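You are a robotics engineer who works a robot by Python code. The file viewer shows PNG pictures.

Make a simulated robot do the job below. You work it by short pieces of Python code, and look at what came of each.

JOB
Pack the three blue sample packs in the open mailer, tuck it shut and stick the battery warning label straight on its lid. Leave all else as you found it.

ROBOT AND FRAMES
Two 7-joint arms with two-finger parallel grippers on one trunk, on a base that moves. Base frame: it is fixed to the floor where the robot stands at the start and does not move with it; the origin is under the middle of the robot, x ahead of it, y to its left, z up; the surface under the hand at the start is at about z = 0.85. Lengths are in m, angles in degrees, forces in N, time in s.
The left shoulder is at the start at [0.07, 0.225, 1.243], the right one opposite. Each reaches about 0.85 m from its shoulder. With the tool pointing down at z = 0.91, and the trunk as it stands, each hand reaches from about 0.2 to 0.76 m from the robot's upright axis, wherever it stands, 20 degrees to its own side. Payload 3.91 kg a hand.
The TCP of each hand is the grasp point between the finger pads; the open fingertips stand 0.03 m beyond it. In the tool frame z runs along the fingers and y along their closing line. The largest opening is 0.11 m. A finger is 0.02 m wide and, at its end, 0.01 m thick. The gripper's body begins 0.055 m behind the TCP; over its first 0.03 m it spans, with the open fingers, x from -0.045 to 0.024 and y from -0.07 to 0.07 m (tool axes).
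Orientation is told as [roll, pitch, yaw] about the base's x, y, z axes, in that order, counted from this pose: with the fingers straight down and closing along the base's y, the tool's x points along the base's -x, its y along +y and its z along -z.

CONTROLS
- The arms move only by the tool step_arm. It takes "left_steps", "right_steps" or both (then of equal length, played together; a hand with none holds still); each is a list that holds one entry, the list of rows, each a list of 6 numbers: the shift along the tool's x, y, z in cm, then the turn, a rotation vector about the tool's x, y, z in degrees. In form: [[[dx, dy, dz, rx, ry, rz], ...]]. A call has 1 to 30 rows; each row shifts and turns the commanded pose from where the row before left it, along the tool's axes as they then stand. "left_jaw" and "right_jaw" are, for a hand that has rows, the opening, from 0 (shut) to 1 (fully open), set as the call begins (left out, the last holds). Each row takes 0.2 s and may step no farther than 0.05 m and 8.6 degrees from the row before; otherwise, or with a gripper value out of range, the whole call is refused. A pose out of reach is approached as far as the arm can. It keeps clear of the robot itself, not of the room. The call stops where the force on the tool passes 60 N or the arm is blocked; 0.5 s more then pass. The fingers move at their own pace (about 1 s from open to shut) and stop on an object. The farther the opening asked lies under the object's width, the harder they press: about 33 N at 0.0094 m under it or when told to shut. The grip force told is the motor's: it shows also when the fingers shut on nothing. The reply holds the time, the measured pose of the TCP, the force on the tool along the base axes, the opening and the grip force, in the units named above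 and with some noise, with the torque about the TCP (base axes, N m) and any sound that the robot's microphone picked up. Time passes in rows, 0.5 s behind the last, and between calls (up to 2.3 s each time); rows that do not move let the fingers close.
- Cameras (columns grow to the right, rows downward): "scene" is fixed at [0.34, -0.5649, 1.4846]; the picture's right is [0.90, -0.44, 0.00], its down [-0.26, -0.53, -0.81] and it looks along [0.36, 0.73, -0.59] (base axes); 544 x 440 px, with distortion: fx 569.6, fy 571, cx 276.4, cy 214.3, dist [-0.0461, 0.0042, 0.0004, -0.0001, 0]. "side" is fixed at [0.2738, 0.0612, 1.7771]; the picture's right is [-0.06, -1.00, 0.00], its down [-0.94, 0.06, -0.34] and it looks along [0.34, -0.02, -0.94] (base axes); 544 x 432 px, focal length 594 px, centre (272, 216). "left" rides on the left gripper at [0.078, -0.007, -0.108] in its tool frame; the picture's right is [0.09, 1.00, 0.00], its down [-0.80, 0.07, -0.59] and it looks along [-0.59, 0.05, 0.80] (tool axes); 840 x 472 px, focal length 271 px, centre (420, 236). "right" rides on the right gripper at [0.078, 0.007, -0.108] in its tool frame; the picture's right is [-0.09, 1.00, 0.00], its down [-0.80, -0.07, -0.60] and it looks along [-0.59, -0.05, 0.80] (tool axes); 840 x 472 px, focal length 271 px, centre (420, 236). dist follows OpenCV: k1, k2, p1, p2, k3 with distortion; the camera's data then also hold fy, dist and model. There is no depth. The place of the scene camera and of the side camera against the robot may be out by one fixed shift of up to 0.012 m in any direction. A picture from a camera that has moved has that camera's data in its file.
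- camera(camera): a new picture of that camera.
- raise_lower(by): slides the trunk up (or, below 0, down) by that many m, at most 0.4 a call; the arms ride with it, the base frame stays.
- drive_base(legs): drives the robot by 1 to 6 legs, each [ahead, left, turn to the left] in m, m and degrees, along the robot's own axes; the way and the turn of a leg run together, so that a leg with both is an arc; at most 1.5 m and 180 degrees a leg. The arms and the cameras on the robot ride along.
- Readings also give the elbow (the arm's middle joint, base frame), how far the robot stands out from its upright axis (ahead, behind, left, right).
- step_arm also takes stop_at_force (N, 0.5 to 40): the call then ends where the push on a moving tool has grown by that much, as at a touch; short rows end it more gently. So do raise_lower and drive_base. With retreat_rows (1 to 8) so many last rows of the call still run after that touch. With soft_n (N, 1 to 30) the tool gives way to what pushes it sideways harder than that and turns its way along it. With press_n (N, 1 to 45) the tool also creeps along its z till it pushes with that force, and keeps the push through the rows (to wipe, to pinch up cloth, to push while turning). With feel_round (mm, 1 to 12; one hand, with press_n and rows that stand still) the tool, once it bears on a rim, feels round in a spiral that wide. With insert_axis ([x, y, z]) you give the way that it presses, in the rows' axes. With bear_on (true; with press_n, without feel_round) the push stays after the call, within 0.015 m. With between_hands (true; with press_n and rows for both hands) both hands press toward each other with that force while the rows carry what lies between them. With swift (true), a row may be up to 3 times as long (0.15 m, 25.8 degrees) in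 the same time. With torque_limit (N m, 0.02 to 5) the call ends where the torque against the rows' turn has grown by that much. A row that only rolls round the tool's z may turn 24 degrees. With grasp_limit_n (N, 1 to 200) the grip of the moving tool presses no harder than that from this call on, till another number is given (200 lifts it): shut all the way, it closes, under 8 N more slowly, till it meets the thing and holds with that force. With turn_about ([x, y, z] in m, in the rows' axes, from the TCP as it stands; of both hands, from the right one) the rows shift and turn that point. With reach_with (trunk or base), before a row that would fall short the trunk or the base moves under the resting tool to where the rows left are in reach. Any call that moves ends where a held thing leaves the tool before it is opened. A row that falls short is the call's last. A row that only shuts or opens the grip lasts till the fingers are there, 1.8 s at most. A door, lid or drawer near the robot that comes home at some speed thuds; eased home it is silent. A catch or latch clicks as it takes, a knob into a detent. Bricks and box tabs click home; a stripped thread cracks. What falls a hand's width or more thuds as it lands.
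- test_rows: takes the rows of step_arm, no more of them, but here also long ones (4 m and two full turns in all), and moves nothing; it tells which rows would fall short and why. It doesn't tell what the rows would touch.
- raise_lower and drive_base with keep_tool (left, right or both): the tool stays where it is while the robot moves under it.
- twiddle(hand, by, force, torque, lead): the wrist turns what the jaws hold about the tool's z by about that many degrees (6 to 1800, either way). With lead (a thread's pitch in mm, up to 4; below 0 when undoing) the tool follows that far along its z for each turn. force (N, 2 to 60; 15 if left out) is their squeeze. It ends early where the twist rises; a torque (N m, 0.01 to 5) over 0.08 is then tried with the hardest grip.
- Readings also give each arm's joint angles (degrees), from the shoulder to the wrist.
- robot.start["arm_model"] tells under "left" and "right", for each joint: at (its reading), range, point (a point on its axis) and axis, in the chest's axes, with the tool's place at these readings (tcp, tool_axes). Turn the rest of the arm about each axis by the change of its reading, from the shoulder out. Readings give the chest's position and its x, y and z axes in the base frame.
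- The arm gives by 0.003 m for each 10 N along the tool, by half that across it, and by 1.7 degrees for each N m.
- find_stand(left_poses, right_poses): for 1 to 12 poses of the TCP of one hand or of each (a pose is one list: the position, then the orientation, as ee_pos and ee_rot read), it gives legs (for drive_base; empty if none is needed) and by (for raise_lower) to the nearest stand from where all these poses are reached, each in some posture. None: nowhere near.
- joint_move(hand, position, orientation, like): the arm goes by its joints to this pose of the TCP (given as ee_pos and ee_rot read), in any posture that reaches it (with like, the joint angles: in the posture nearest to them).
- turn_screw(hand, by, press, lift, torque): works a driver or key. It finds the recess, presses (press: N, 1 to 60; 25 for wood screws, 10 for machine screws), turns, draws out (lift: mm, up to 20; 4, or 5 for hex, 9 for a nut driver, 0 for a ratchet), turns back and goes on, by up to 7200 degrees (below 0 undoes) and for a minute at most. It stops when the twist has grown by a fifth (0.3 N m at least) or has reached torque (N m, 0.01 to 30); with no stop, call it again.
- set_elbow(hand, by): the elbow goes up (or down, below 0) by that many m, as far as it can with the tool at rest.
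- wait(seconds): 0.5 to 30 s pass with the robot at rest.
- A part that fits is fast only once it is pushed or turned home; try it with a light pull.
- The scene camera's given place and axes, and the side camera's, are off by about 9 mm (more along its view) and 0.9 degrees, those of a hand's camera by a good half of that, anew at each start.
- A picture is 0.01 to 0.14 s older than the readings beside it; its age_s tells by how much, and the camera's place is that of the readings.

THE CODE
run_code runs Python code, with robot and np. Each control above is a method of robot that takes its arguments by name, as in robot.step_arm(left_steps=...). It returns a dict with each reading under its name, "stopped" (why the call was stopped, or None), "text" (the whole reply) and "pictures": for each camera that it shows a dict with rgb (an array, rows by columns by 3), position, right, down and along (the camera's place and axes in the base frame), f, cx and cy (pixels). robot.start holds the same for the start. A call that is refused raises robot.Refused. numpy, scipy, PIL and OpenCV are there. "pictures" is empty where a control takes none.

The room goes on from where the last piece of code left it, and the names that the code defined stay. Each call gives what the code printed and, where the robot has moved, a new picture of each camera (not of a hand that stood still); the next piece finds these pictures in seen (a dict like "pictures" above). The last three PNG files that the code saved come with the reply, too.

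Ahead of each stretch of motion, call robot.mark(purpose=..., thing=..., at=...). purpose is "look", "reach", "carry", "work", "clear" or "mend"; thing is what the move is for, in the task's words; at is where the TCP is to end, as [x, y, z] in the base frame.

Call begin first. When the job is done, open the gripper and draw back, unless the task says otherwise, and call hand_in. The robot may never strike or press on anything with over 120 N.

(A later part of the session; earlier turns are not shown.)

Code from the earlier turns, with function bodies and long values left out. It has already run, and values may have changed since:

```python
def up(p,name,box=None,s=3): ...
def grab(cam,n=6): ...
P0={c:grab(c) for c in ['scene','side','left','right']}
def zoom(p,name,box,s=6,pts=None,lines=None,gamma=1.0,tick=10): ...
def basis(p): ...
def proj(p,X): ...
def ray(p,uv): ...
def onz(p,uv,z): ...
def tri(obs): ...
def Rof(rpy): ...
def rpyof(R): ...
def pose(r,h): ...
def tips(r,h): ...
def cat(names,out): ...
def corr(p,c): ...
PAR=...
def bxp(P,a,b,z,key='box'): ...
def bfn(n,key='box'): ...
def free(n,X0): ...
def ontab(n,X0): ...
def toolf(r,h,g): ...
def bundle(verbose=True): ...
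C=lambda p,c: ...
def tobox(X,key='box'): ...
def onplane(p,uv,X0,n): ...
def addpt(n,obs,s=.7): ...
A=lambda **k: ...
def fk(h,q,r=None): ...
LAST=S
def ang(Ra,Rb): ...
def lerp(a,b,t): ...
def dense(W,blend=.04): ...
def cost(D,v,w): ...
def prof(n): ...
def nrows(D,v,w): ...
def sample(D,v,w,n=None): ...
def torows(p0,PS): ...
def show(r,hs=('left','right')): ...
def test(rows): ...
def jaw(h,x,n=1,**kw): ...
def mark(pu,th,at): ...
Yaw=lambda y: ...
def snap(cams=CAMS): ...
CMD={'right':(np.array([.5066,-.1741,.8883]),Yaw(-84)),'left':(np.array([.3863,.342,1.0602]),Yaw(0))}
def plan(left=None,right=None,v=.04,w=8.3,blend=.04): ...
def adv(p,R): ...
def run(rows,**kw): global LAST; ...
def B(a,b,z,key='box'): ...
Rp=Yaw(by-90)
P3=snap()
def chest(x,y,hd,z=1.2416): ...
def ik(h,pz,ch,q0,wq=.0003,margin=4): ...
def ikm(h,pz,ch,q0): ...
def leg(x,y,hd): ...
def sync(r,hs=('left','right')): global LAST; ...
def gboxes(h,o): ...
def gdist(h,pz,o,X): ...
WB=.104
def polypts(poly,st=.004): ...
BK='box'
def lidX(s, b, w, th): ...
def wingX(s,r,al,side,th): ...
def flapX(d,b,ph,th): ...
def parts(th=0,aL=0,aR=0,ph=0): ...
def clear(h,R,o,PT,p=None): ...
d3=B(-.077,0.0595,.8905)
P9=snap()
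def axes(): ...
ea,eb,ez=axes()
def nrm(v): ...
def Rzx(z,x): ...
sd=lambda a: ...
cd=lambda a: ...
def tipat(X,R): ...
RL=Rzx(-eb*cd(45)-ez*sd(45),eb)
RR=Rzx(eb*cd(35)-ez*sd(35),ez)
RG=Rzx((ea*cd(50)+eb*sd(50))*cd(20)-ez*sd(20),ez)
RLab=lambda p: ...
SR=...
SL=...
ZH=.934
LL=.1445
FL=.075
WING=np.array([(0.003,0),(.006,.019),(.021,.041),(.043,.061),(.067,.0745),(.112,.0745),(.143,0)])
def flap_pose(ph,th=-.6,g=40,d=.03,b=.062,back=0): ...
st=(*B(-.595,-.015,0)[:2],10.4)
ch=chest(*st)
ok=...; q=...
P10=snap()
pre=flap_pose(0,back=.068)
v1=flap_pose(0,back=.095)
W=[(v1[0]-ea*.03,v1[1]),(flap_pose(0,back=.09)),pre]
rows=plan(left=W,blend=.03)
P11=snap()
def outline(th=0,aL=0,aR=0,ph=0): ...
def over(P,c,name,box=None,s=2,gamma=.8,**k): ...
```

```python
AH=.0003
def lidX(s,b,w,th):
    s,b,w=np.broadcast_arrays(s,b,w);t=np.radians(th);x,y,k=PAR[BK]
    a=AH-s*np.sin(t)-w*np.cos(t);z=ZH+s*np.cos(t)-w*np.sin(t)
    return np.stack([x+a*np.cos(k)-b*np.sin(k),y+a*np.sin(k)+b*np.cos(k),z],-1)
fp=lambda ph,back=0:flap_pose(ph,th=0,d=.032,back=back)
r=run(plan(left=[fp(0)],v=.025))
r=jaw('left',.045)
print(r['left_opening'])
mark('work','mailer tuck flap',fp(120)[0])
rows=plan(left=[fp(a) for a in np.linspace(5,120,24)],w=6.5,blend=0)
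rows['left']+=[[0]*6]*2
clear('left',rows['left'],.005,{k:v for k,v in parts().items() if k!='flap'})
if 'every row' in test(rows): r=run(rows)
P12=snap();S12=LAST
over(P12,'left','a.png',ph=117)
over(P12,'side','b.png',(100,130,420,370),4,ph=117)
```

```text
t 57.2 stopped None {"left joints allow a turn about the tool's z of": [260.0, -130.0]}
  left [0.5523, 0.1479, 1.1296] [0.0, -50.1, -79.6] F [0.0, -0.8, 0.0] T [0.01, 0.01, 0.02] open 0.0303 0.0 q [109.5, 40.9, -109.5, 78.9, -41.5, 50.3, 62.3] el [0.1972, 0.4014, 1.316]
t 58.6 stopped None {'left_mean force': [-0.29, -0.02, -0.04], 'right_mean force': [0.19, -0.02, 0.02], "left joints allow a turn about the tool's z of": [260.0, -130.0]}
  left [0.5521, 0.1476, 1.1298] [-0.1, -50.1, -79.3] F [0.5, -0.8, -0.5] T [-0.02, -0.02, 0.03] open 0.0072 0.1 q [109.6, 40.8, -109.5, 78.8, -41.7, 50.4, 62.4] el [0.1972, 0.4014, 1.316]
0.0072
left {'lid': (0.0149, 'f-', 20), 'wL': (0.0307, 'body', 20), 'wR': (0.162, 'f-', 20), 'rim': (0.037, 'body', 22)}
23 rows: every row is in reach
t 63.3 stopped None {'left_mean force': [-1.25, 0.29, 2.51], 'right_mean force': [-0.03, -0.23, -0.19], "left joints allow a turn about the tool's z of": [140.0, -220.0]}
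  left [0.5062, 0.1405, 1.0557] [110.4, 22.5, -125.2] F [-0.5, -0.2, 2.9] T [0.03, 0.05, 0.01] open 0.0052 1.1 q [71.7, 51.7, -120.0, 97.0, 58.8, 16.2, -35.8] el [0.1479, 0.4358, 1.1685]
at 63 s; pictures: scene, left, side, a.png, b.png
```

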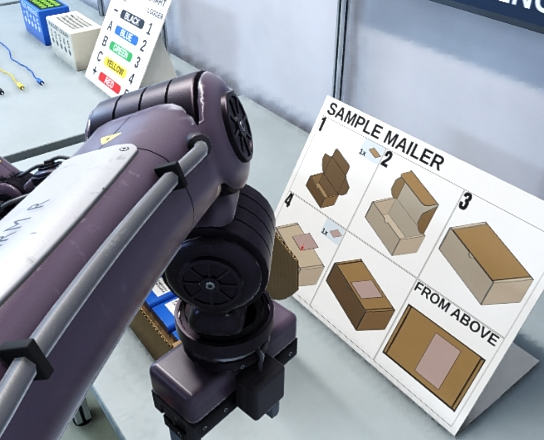

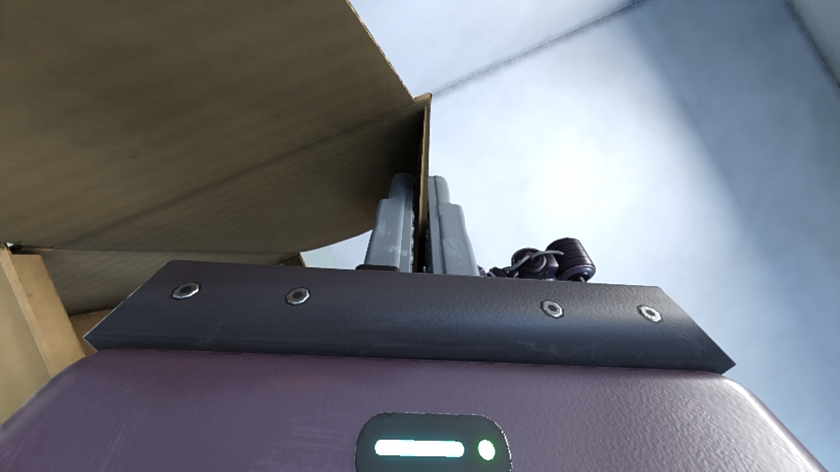

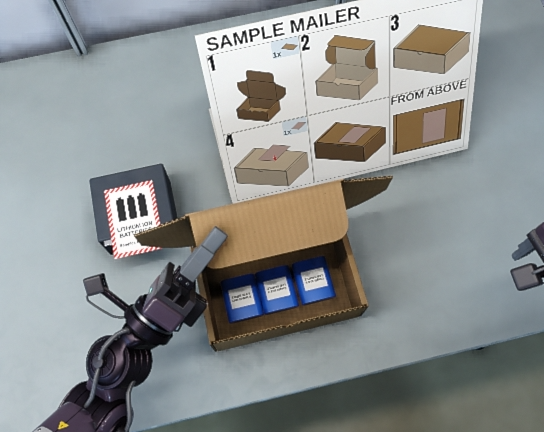

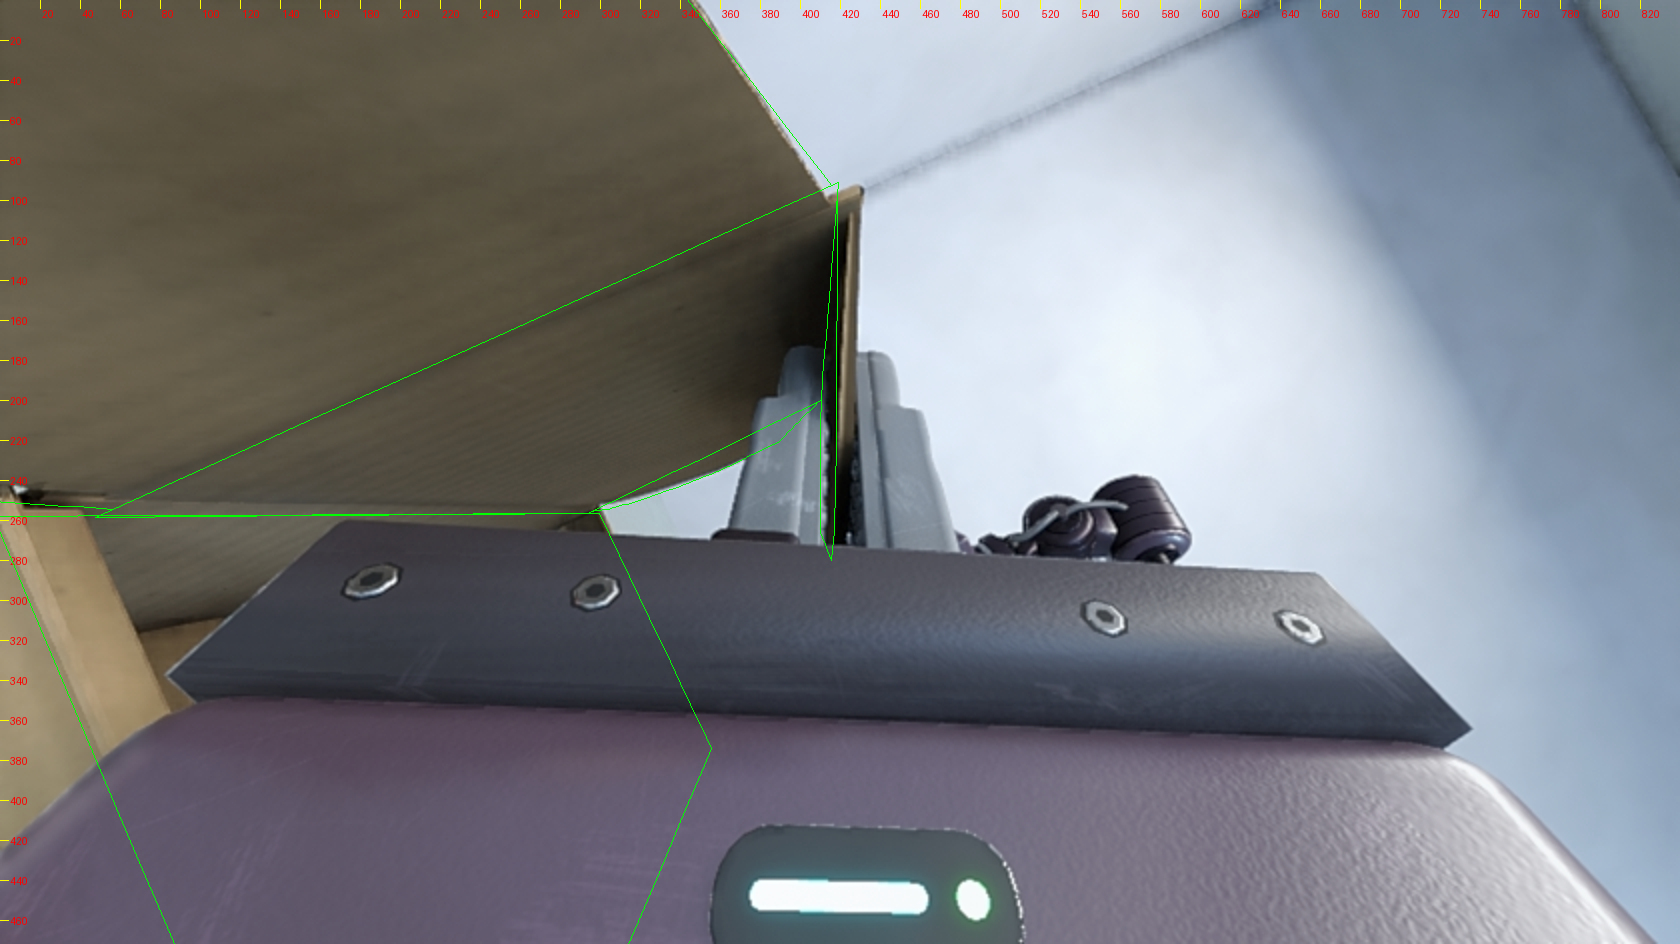

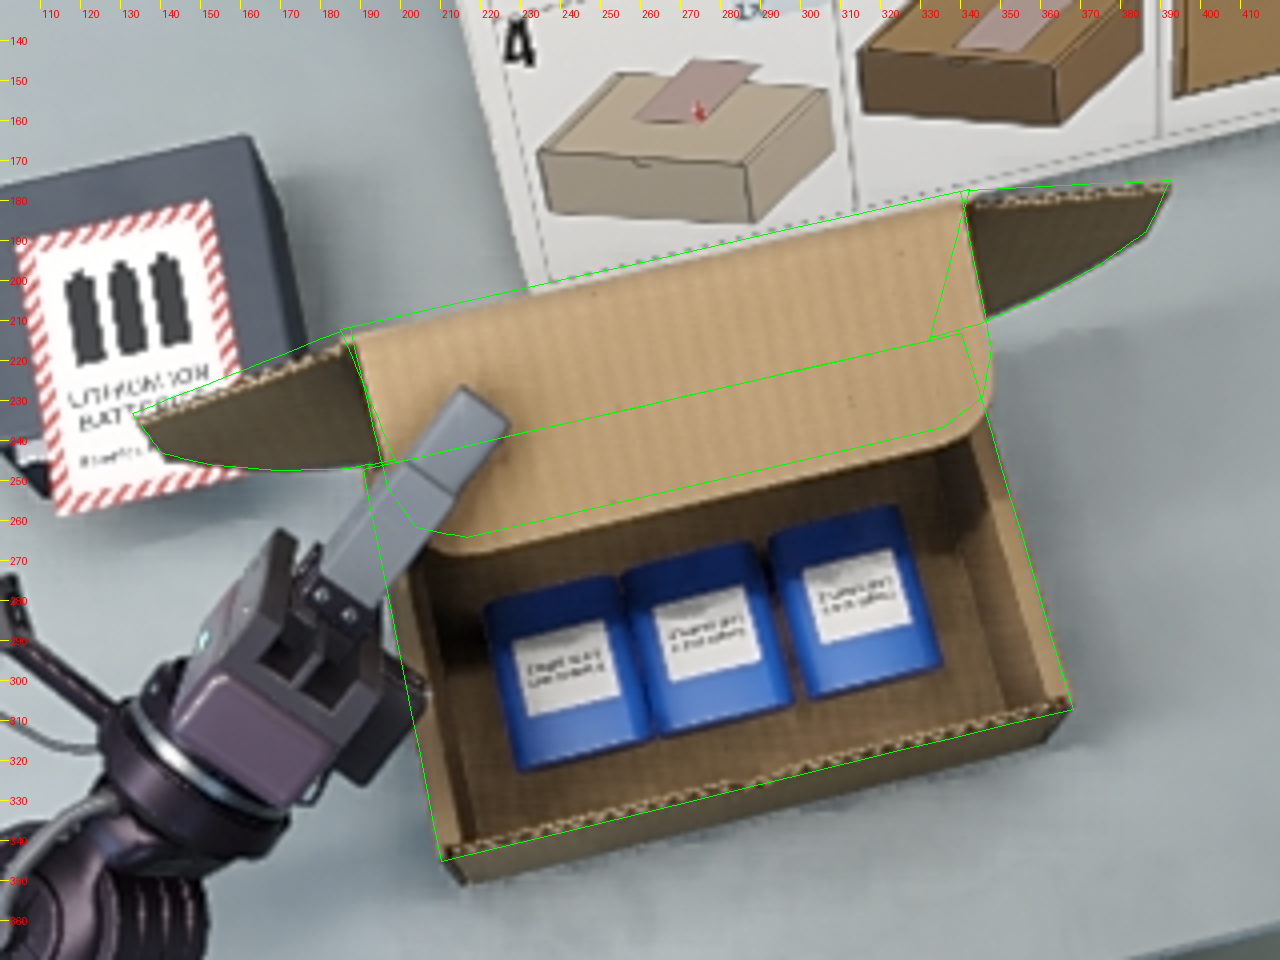

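```python
mark('clear','mailer tuck flap',fp(102)[0])
rows=plan(left=[fp(a) for a in np.linspace(117,102,6)],w=6,blend=0)
rows['left']=[[0]*6]+rows['left']+[[0]*6]*3
r=run(rows,left_jaw=.3)
P13=snap();S13=LAST
over(P13,'left','a.png',ph=95)
over(P13,'side','b.png',(100,130,420,370),4,ph=95)
```

```text
t 66.9 stopped None {'left_mean force': [-0.39, 0.19, 1.15], 'right_mean force': [0.01, 0.14, -0.04], "left joints allow a turn about the tool's z of": [150.0, -200.0]}
  left [0.5033, 0.1385, 1.0693] [97.9, 9.1, -128.6] F [0.0, 1.0, 1.3] T [0.02, 0.01, -0.03] open 0.0335 0.7 q [79.8, 59.7, -120.5, 109.3, 42.4, 7.3, -25.6] el [0.117, 0.4523, 1.2058]
at 67 s; pictures: scene, left, side, a.png, b.png
```

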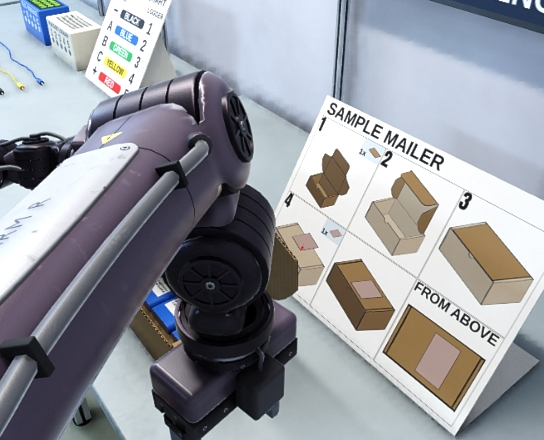

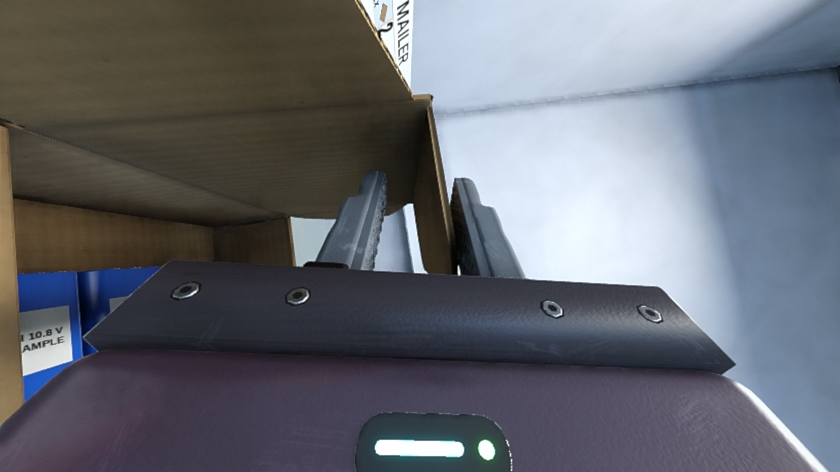

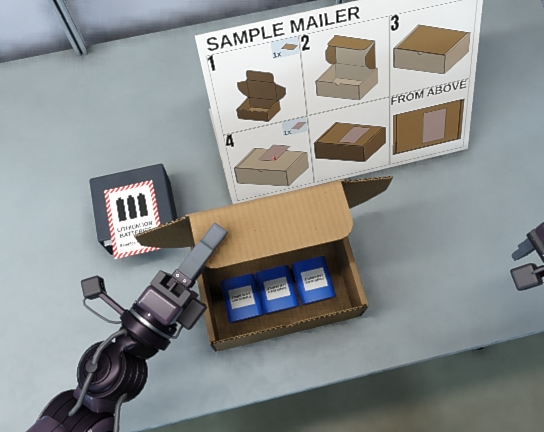

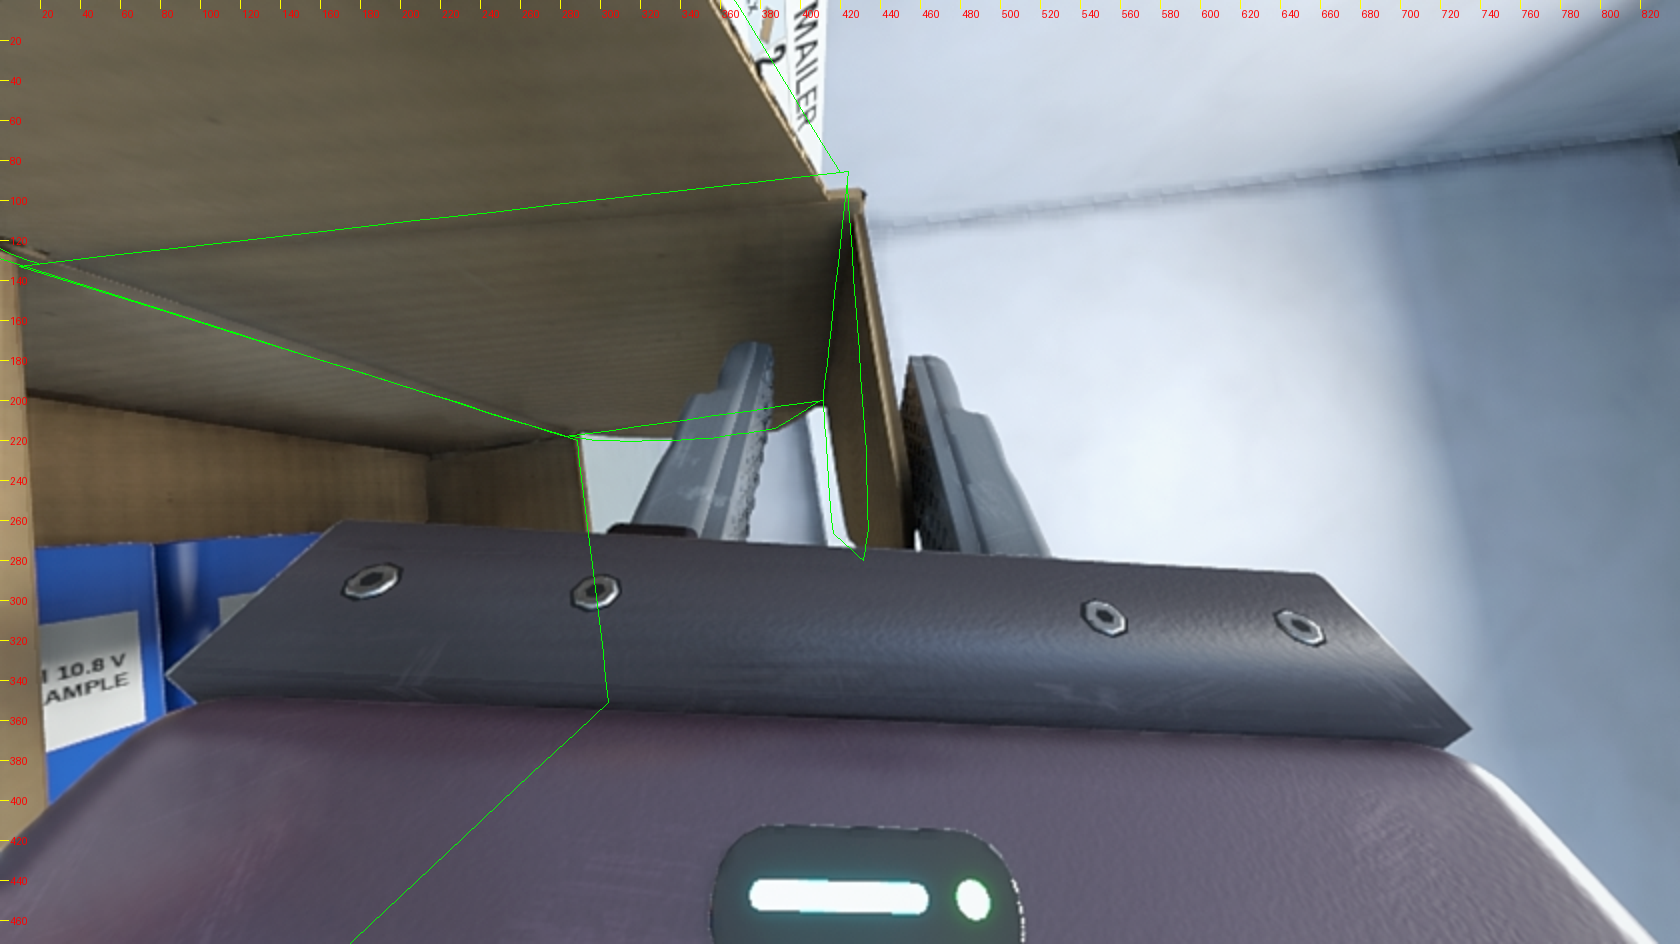

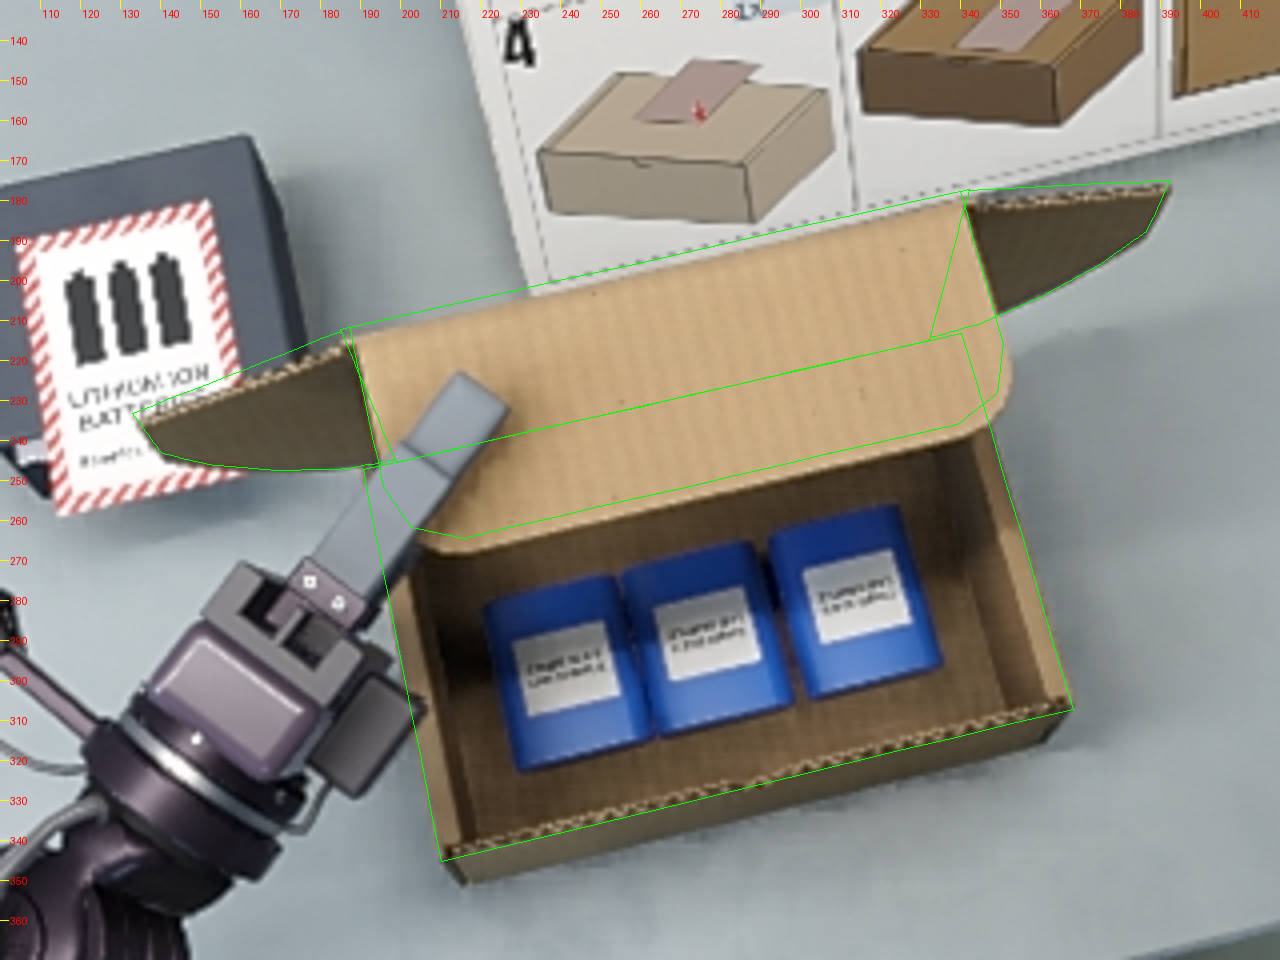

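```python
PAR['box2']=PAR['box']+np.r_[ea[:2]*.0025,0]
WB=.1045
def wing_pose(side,al,th=0,g=45,s=.087,r=.046,back=0,camup=1,th0=0):
    o=wingX(s,r,al,side,th);u=nrm(wingX(s,r+1,al,side,th)-o);v=nrm(wingX(s+1,r,al,side,th)-o)
    R=Rzx(-u*cd(g)-v*sd(g),v*camup);return tipat(o-back*R[:,2],R)
for h,side,cu,q0 in [('left',1,1,[110,50,-120,90,-30,48,-120]),('left',1,-1,[110,50,-120,90,-30,48,60]),('right',-1,1,[110,50,-120,90,-30,48,-120])]:
    q=np.array(q0,float);print(h,cu)
    for al,th,bk in[(0,0,.06),(0,0,0),(30,0,0),(60,0,0),(95,0,0),(95,15,0),(95,30,0),(95,38,0),(95,45,0),(95,45,.06)]:
        q,e,m=ikm(h,wing_pose(side,al,th,back=bk,camup=cu),LAST,q);J=fk(h,q)[2]
        print('  ',al,th,q.round(0),round(e,4),round(m),tobox(J[3]).round(2),tobox(J[4]).round(3),tobox(J[5]).round(3))
```

```text
left 1
   0 0 [ 117.   44. -132.   73.  -36.   62. -128.] 0.0 15 [-0.32  0.41  0.48] [-0.052  0.345  0.421] [0.    0.348 0.367]
   0 0 [ 110.   43. -128.   75.  -32.   55. -124.] 0.0 19 [-0.31  0.4   0.46] [-0.05   0.312  0.379] [0.    0.306 0.325]
   30 0 [ 113.   60. -123.  103.  -30.   20.  -98.] 0.0 24 [-0.37  0.46  0.45] [-0.146  0.308  0.377] [-0.1    0.279  0.325]
   60 0 [ 114.   60. -121.  120.  -35.  -15.  -66.] 0.0 24 [-0.37  0.46  0.45] [-0.205  0.243  0.382] [-0.174  0.205  0.325]
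   95 0 [ 114.   30. -116.  118.  -69.  -32.    0.] 0.0 15 [-0.28  0.35  0.49] [-0.217  0.085  0.398] [-0.2    0.087  0.325]
   95 15 [ 120.   14. -132.  125.  -69.  -51.   27.] 0.0 15 [-0.27  0.27  0.52] [-0.27   0.061  0.333] [-0.256  0.087  0.264]
   95 30 [ 118.  -16. -147.  123.  -84.  -54.   71.] 0.0067 0 [-0.27  0.12  0.51] [-0.318  0.027  0.244] [-0.286  0.086  0.209]
   95 38 [ 111.   -6. -147.  120.  -84.  -68.   63.] 0.0218 0 [-0.24  0.17  0.48] [-0.297  0.046  0.23 ] [-0.279  0.105  0.188]
   95 45 [  88.   21. -135.  117.  -43. -111.   -1.] 0.0 4 [-0.24  0.31  0.37] [-0.287  0.094  0.182] [-0.313  0.087  0.112]
   95 45 [  94.   14. -147.  126.  -15. -115.  -17.] 0.0052 0 [-0.23  0.28  0.39] [-0.335  0.111  0.183] [-0.368  0.086  0.12 ]
left -1
   0 0 [ 117.   44. -132.   72.  -36.   62.   52.] 0.0 15 [-0.32  0.41  0.48] [-0.052  0.345  0.42 ] [0.    0.349 0.367]
   0 0 [ 110.   43. -128.   75.  -32.   55.   56.] 0.0 19 [-0.31  0.4   0.46] [-0.05   0.312  0.379] [0.    0.306 0.324]
   30 0 [ 113.   60. -123.  103.  -30.   20.   82.] 0.0 24 [-0.37  0.46  0.45] [-0.146  0.308  0.377] [-0.1    0.279  0.324]
   60 0 [ 114.   60. -121.  120.  -35.  -15.  114.] 0.0 24 [-0.37  0.46  0.45] [-0.205  0.244  0.381] [-0.174  0.205  0.325]
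   95 0 [ 92.  36. -90. 116. -84. -43. 172.] 0.0009 0 [-0.27  0.37  0.4 ] [-0.203  0.096  0.399] [-0.2    0.089  0.324]
   95 15 [ 48.  40. -59. 125. -69. -82. 139.] 0.0 15 [-0.34  0.39  0.24] [-0.242  0.139  0.317] [-0.256  0.087  0.264]
   95 30 [  94.   34. -126.  127.  -34.  -91.  157.] 0.0 15 [-0.27  0.37  0.4 ] [-0.278  0.12   0.257] [-0.295  0.087  0.192]
   95 38 [  98.   23. -139.  123.  -25. -100.  163.] 0.0 8 [-0.25  0.32  0.41] [-0.287  0.113  0.217] [-0.307  0.087  0.15 ]
   95 45 [  95.   15. -146.  118.  -21. -108.  168.] 0.0 1 [-0.24  0.28  0.4 ] [-0.291  0.107  0.18 ] [-0.313  0.087  0.112]
   95 45 [  94.   14. -147.  126.  -15. -115.  163.] 0.0052 0 [-0.23  0.28  0.39] [-0.335  0.111  0.183] [-0.368  0.086  0.12 ]
right 1
   0 0 [ 117.   44. -130.   75.  -36.   59. -125.] 0.0 17 [-0.32 -0.44  0.48] [-0.052 -0.35   0.421] [ 0.    -0.348  0.367]
   0 0 [ 110.   42. -126.   77.  -32.   52. -122.] 0.0 21 [-0.3  -0.43  0.46] [-0.05  -0.317  0.379] [ 0.    -0.306  0.325]
   30 0 [ 112.   58. -122.  105.  -30.   17.  -95.] 0.0 25 [-0.36 -0.48  0.45] [-0.144 -0.311  0.377] [-0.1   -0.279  0.325]
   60 0 [ 113.   56. -119.  121.  -37.  -18.  -62.] 0.0 23 [-0.35 -0.48  0.45] [-0.201 -0.244  0.383] [-0.174 -0.205  0.325]
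   95 0 [ 117.   23. -118.  116.  -69.  -30.    6.] 0.0 15 [-0.27 -0.34  0.51] [-0.22  -0.081  0.397] [-0.2   -0.087  0.325]
   95 15 [ 122.    5. -133.  123.  -70.  -45.   35.] 0.0 14 [-0.26 -0.25  0.54] [-0.277 -0.056  0.329] [-0.256 -0.087  0.264]
   95 30 [ 119.  -23. -147.  120.  -84.  -48.   75.] 0.0049 0 [-0.28 -0.11  0.51] [-0.328 -0.031  0.236] [-0.289 -0.086  0.205]
   95 38 [ 117.  -23. -147.  119.  -84.  -48.   75.] 0.018 0 [-0.28 -0.11  0.5 ] [-0.326 -0.026  0.231] [-0.287 -0.082  0.198]
   95 45 [ 115.  -23. -147.  117.  -84.  -49.   74.] 0.0294 0 [-0.27 -0.11  0.49] [-0.323 -0.021  0.225] [-0.285 -0.076  0.192]
   95 45 [ 117.  -23. -147.  126.  -84.  -52.   79.] 0.0431 0 [-0.28 -0.11  0.5 ] [-0.355 -0.047  0.231] [-0.317 -0.103  0.199]
at 67 s; pictures: none, as the robot has not moved
```

```python
BK='box2'
def fork(side,al,be,th=0,p=20,g=.022,e=.03,s=.0974,back=0,off=0):
    ea,eb,ez=axes()
    U=lambda a:-ea*sd(a)+side*eb*cd(a);N=lambda a:-ea*cd(a)-side*eb*sd(a)
    if al<=be: T=wingX(s,.0745,al,side,th)-.0015*N(al)-e*U(be)
    else: T=wingX(s,.0745-e,al,side,th)-.0015*N(al)
    R=Rzx(-U(be)*cd(p)-ez*sd(p),ez)
    return tipat(T+(g/2+off)*N(be)-.01*R[:,0]+back*side*eb,R)
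FK=[dict(al=0,be=16,back=.05,off=-.006),dict(al=0,be=20,back=.004,off=-.003),dict(al=0,be=31.6)]+[dict(al=a,be=a+31.6) for a in(8,16,24,30)]+[dict(al=36,be=65),dict(al=44,be=66)]+[dict(al=a,be=66) for a in(52,60,66,74,82,90,98)]
FL2=[dict(al=98,be=66,th=t,p=20-t*.2) for t in np.linspace(6,48,8)]
for h,side in(('left',1),('right',-1)):
    q=np.array([110,50,-120,90,-30,48,-120.])
    for k in FK[:1]+FK[2::2]+FK[-1:]+FL2[1::2]:
        pz=fork(side,**k);q,e,m=ikm(h,pz,LAST,q);J=fk(h,q)[2]
        PT=parts(k.get('th',0),k['al'],k['al'],67);o={}
        for n in('lid','flap','rim','wL' if side>0 else 'wR'):
            d=gdist(h,pz,.022,PT[n]);mm=min(d,key=d.get);o[n]=(round(d[mm],3),mm)
        print(h,k['al'],k.get('th',0),q.round(0),round(e,4),round(m),J[3].round(2),tobox(J[4]).round(2),o)
```

```text
left 0 0 [  89.   63. -110.   79.   -9.   54. -113.] 0.0 37 [0.11 0.46 1.23] [-0.11  0.42  0.28] {'lid': (0.09, 'f+'), 'flap': (0.104, 'f+'), 'rim': (0.114, 'f+'), 'wL': (0.018, 'f+')}
left 0 0 [  87.   67. -108.   97.   -4.   25. -105.] 0.0 39 [0.09 0.47 1.23] [-0.16  0.36  0.28] {'lid': (0.034, 'f+'), 'flap': (0.06, 'f+'), 'rim': (0.082, 'f+'), 'wL': (0.001, 'F-')}
left 16 0 [  85.   73. -108.  112.    0.    2. -101.] 0.0 32 [0.06 0.47 1.23] [-0.21  0.34  0.27] {'lid': (0.034, 'f+'), 'flap': (0.06, 'f+'), 'rim': (0.081, 'f+'), 'wL': (0.001, 'F-')}
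left 30 0 [  82.   73. -108.  121.    5.  -20.  -99.] 0.0 23 [0.06 0.47 1.22] [-0.24  0.3   0.27] {'lid': (0.034, 'f+'), 'flap': (0.059, 'f+'), 'rim': (0.079, 'f+'), 'wL': (0.001, 'F-')}
left 44 0 [  81.   72. -109.  125.    8.  -30.  -99.] 0.0 19 [0.06 0.47 1.22] [-0.26  0.28  0.26] {'lid': (0.039, 'f+'), 'flap': (0.06, 'f+'), 'rim': (0.078, 'f+'), 'wL': (0.001, 'F-')}
left 60 0 [  80.   71. -109.  127.   10.  -33. -101.] 0.0 17 [0.07 0.47 1.22] [-0.27  0.27  0.26] {'lid': (0.045, 'f-'), 'flap': (0.062, 'f+'), 'rim': (0.078, 'f+'), 'wL': (0.001, 'F-')}
left 74 0 [  80.   69. -109.  128.   11.  -36. -101.] 0.0 16 [0.08 0.47 1.21] [-0.27  0.26  0.26] {'lid': (0.045, 'f-'), 'flap': (0.062, 'f-'), 'rim': (0.076, 'cube'), 'wL': (0.002, 'f-')}
left 90 0 [  79.   67. -109.  129.   12.  -38. -102.] 0.0 15 [0.09 0.46 1.21] [-0.27  0.25  0.26] {'lid': (0.042, 'f-'), 'flap': (0.061, 'f-'), 'rim': (0.074, 'cube'), 'wL': (0.002, 'f-')}
left 98 0 [  79.   66. -109.  128.   12.  -39. -101.] 0.0 16 [0.09 0.46 1.21] [-0.27  0.24  0.26] {'lid': (0.041, 'f-'), 'flap': (0.06, 'f-'), 'rim': (0.073, 'cube'), 'wL': (0.002, 'f-')}
left 98 12.0 [  76.   66. -114.  130.   25.  -38. -111.] 0.0 14 [0.09 0.46 1.2 ] [-0.3   0.24  0.23] {'lid': (0.041, 'f-'), 'flap': (0.056, 'body'), 'rim': (0.059, 'cube'), 'wL': (0.002, 'f-')}
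left 98 24.0 [  73.   64. -120.  130.   38.  -36. -120.] 0.0 14 [0.09 0.46 1.19] [-0.32  0.24  0.2 ] {'lid': (0.041, 'f-'), 'flap': (0.044, 'body'), 'rim': (0.047, 'cube'), 'wL': (0.002, 'f-')}
left 98 36.0 [  67.   62. -122.  128.   49.  -32. -127.] 0.0 16 [0.1  0.45 1.17] [-0.34  0.23  0.16] {'lid': (0.042, 'f-'), 'flap': (0.032, 'body'), 'rim': (0.033, 'f-'), 'wL': (0.002, 'f-')}
left 98 48.0 [  62.   58. -124.  124.   57.  -28. -131.] 0.0 20 [0.11 0.45 1.15] [-0.36  0.23  0.13] {'lid': (0.042, 'f-'), 'flap': (0.022, 'body'), 'rim': (0.012, 'f-'), 'wL': (0.002, 'f-')}
right 0 0 [  90.   63. -111.   83.   -8.   50. -111.] 0.0 36 [ 0.29 -0.49  1.23] [-0.11 -0.42  0.28] {'lid': (0.09, 'f-'), 'flap': (0.104, 'f-'), 'rim': (0.114, 'f-'), 'wR': (0.018, 'f-')}
right 0 0 [  87.   66. -109.   99.   -3.   22. -104.] 0.0 38 [ 0.28 -0.5   1.23] [-0.16 -0.37  0.28] {'lid': (0.034, 'f-'), 'flap': (0.06, 'f-'), 'rim': (0.082, 'f-'), 'wR': (0.001, 'F+')}
right 16 0 [  85.   71. -109.  113.    1.   -2. -100.] 0.0 31 [ 0.26 -0.52  1.23] [-0.21 -0.34  0.27] {'lid': (0.034, 'f-'), 'flap': (0.06, 'f-'), 'rim': (0.081, 'f-'), 'wR': (0.001, 'F+')}
right 30 0 [  83.   70. -109.  122.    6.  -25.  -98.] 0.0 22 [ 0.26 -0.51  1.22] [-0.24 -0.3   0.26] {'lid': (0.034, 'f-'), 'flap': (0.059, 'f-'), 'rim': (0.079, 'f-'), 'wR': (0.001, 'F+')}
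right 44 0 [  81.   68. -109.  125.    9.  -34.  -99.] 0.0 19 [ 0.27 -0.51  1.22] [-0.26 -0.28  0.26] {'lid': (0.039, 'f-'), 'flap': (0.06, 'f-'), 'rim': (0.078, 'f-'), 'wR': (0.001, 'F+')}
right 60 0 [  81.   67. -110.  128.   11.  -38. -100.] 0.0 16 [ 0.27 -0.5   1.21] [-0.27 -0.27  0.26] {'lid': (0.045, 'f+'), 'flap': (0.062, 'f-'), 'rim': (0.078, 'f-'), 'wR': (0.001, 'F+')}
right 74 0 [  80.   65. -110.  128.   12.  -40. -101.] 0.0 16 [ 0.28 -0.5   1.21] [-0.27 -0.26  0.26] {'lid': (0.045, 'f+'), 'flap': (0.062, 'f+'), 'rim': (0.076, 'cube'), 'wR': (0.002, 'f+')}
right 90 0 [  80.   63. -110.  128.   13.  -42. -101.] 0.0 16 [ 0.29 -0.49  1.21] [-0.27 -0.25  0.25] {'lid': (0.042, 'f+'), 'flap': (0.061, 'f+'), 'rim': (0.074, 'cube'), 'wR': (0.002, 'f+')}
right 98 0 [  80.   61. -110.  128.   13.  -43. -101.] 0.0 16 [ 0.29 -0.49  1.21] [-0.27 -0.24  0.25] {'lid': (0.041, 'f+'), 'flap': (0.06, 'f+'), 'rim': (0.073, 'cube'), 'wR': (0.002, 'f+')}
right 98 12.0 [  76.   61. -115.  129.   28.  -43. -112.] 0.0 15 [ 0.29 -0.49  1.19] [-0.29 -0.24  0.22] {'lid': (0.041, 'f+'), 'flap': (0.056, 'body'), 'rim': (0.059, 'cube'), 'wR': (0.002, 'f+')}
right 98 24.0 [  71.   59. -119.  129.   41.  -40. -123.] 0.0 15 [ 0.29 -0.48  1.18] [-0.32 -0.24  0.19] {'lid': (0.041, 'f+'), 'flap': (0.044, 'body'), 'rim': (0.047, 'cube'), 'wR': (0.002, 'f+')}
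right 98 36.0 [  66.   57. -121.  127.   52.  -36. -130.] 0.0 17 [ 0.29 -0.47  1.16] [-0.34 -0.24  0.16] {'lid': (0.041, 'f+'), 'flap': (0.032, 'body'), 'rim': (0.033, 'f+'), 'wR': (0.002, 'f+')}
right 98 48.0 [  61.   54. -122.  123.   60.  -31. -134.] 0.0 21 [ 0.29 -0.46  1.14] [-0.35 -0.23  0.13] {'lid': (0.042, 'f+'), 'flap': (0.022, 'body'), 'rim': (0.012, 'f+'), 'wR': (0.002, 'f+')}
at 67 s; pictures: none, as the robot has not moved
```

```python
preL=fork(1,**FK[0]);preR=fork(-1,**FK[0])
BK='box'
WL=[fp(92,.002),fp(82,.008),fp(80,.07)]
BK='box2'
vl=lerp(fp(80,.07),preL,.6);vl=tipat(B(-.045,.2,1.04,BK),vl[1])
WL+=[vl,preL]
WR=[(preR[0]-ea*.03-eb*.035+ez*.01,lerp(CMD['right'],preR,.85)[1]),preR]
rows=plan(left=WL,right=WR,v=.03,blend=.015)
PT=parts(0,0,0,67)
clear('left',rows['left'],.033,PT);clear('right',rows['right'],.03,PT)
mark('reach','mailer side wings',fork(1,**FK[2])[0])
if 'every row' in test(rows): r=run(rows,right_jaw=.2)
P14=snap();S14=LAST
over(P14,'left','a.png',ph=67)
over(P14,'right','b.png',ph=67)
over(P14,'side','c.png',(100,130,420,370),4,ph=67)
```

```text
left {'lid': (0.0228, 'f-', 0), 'wL': (0.0187, 'f+', 18), 'wR': (0.165, 'f-', 0), 'flap': (-0.0064, 'F+', 1), 'rim': (0.0705, 'body', 0)}
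right {'lid': (0.0899, 'f-', 18), 'wL': (0.297, 'f-', 18), 'wR': (0.0183, 'f-', 18), 'flap': (0.1041, 'f-', 18), 'rim': (0.1132, 'f-', 18)}
19 rows: every row is in reach
t 71.2 stopped None {"left joints allow a turn about the tool's z of": [80.0, -330.0], "right joints allow a turn about the tool's z of": [330.0, -80.0]}
  left [0.5235, 0.2897, 1.0304] [-0.4, 70.3, 116.2] F [-0.6, -0.5, 0.4] T [0.01, -0.04, 0.01] open 0.0331 0.0 q [98.9, 61.5, -126.6, 81.0, 6.3, 53.2, -102.8] el [0.113, 0.4594, 1.253]
  right [0.6076, -0.1626, 1.0343] [0.4, 70.0, -95.5] F [0.9, -0.6, 0.0] T [0.02, 0.0, 0.03] open 0.0217 0.1 q [87.7, 64.3, -106.5, 84.0, -11.7, 49.4, -113.7] el [0.2832, -0.4955, 1.229]
at 71 s; pictures: scene, right, left, side, a.png, b.png, c.png
```

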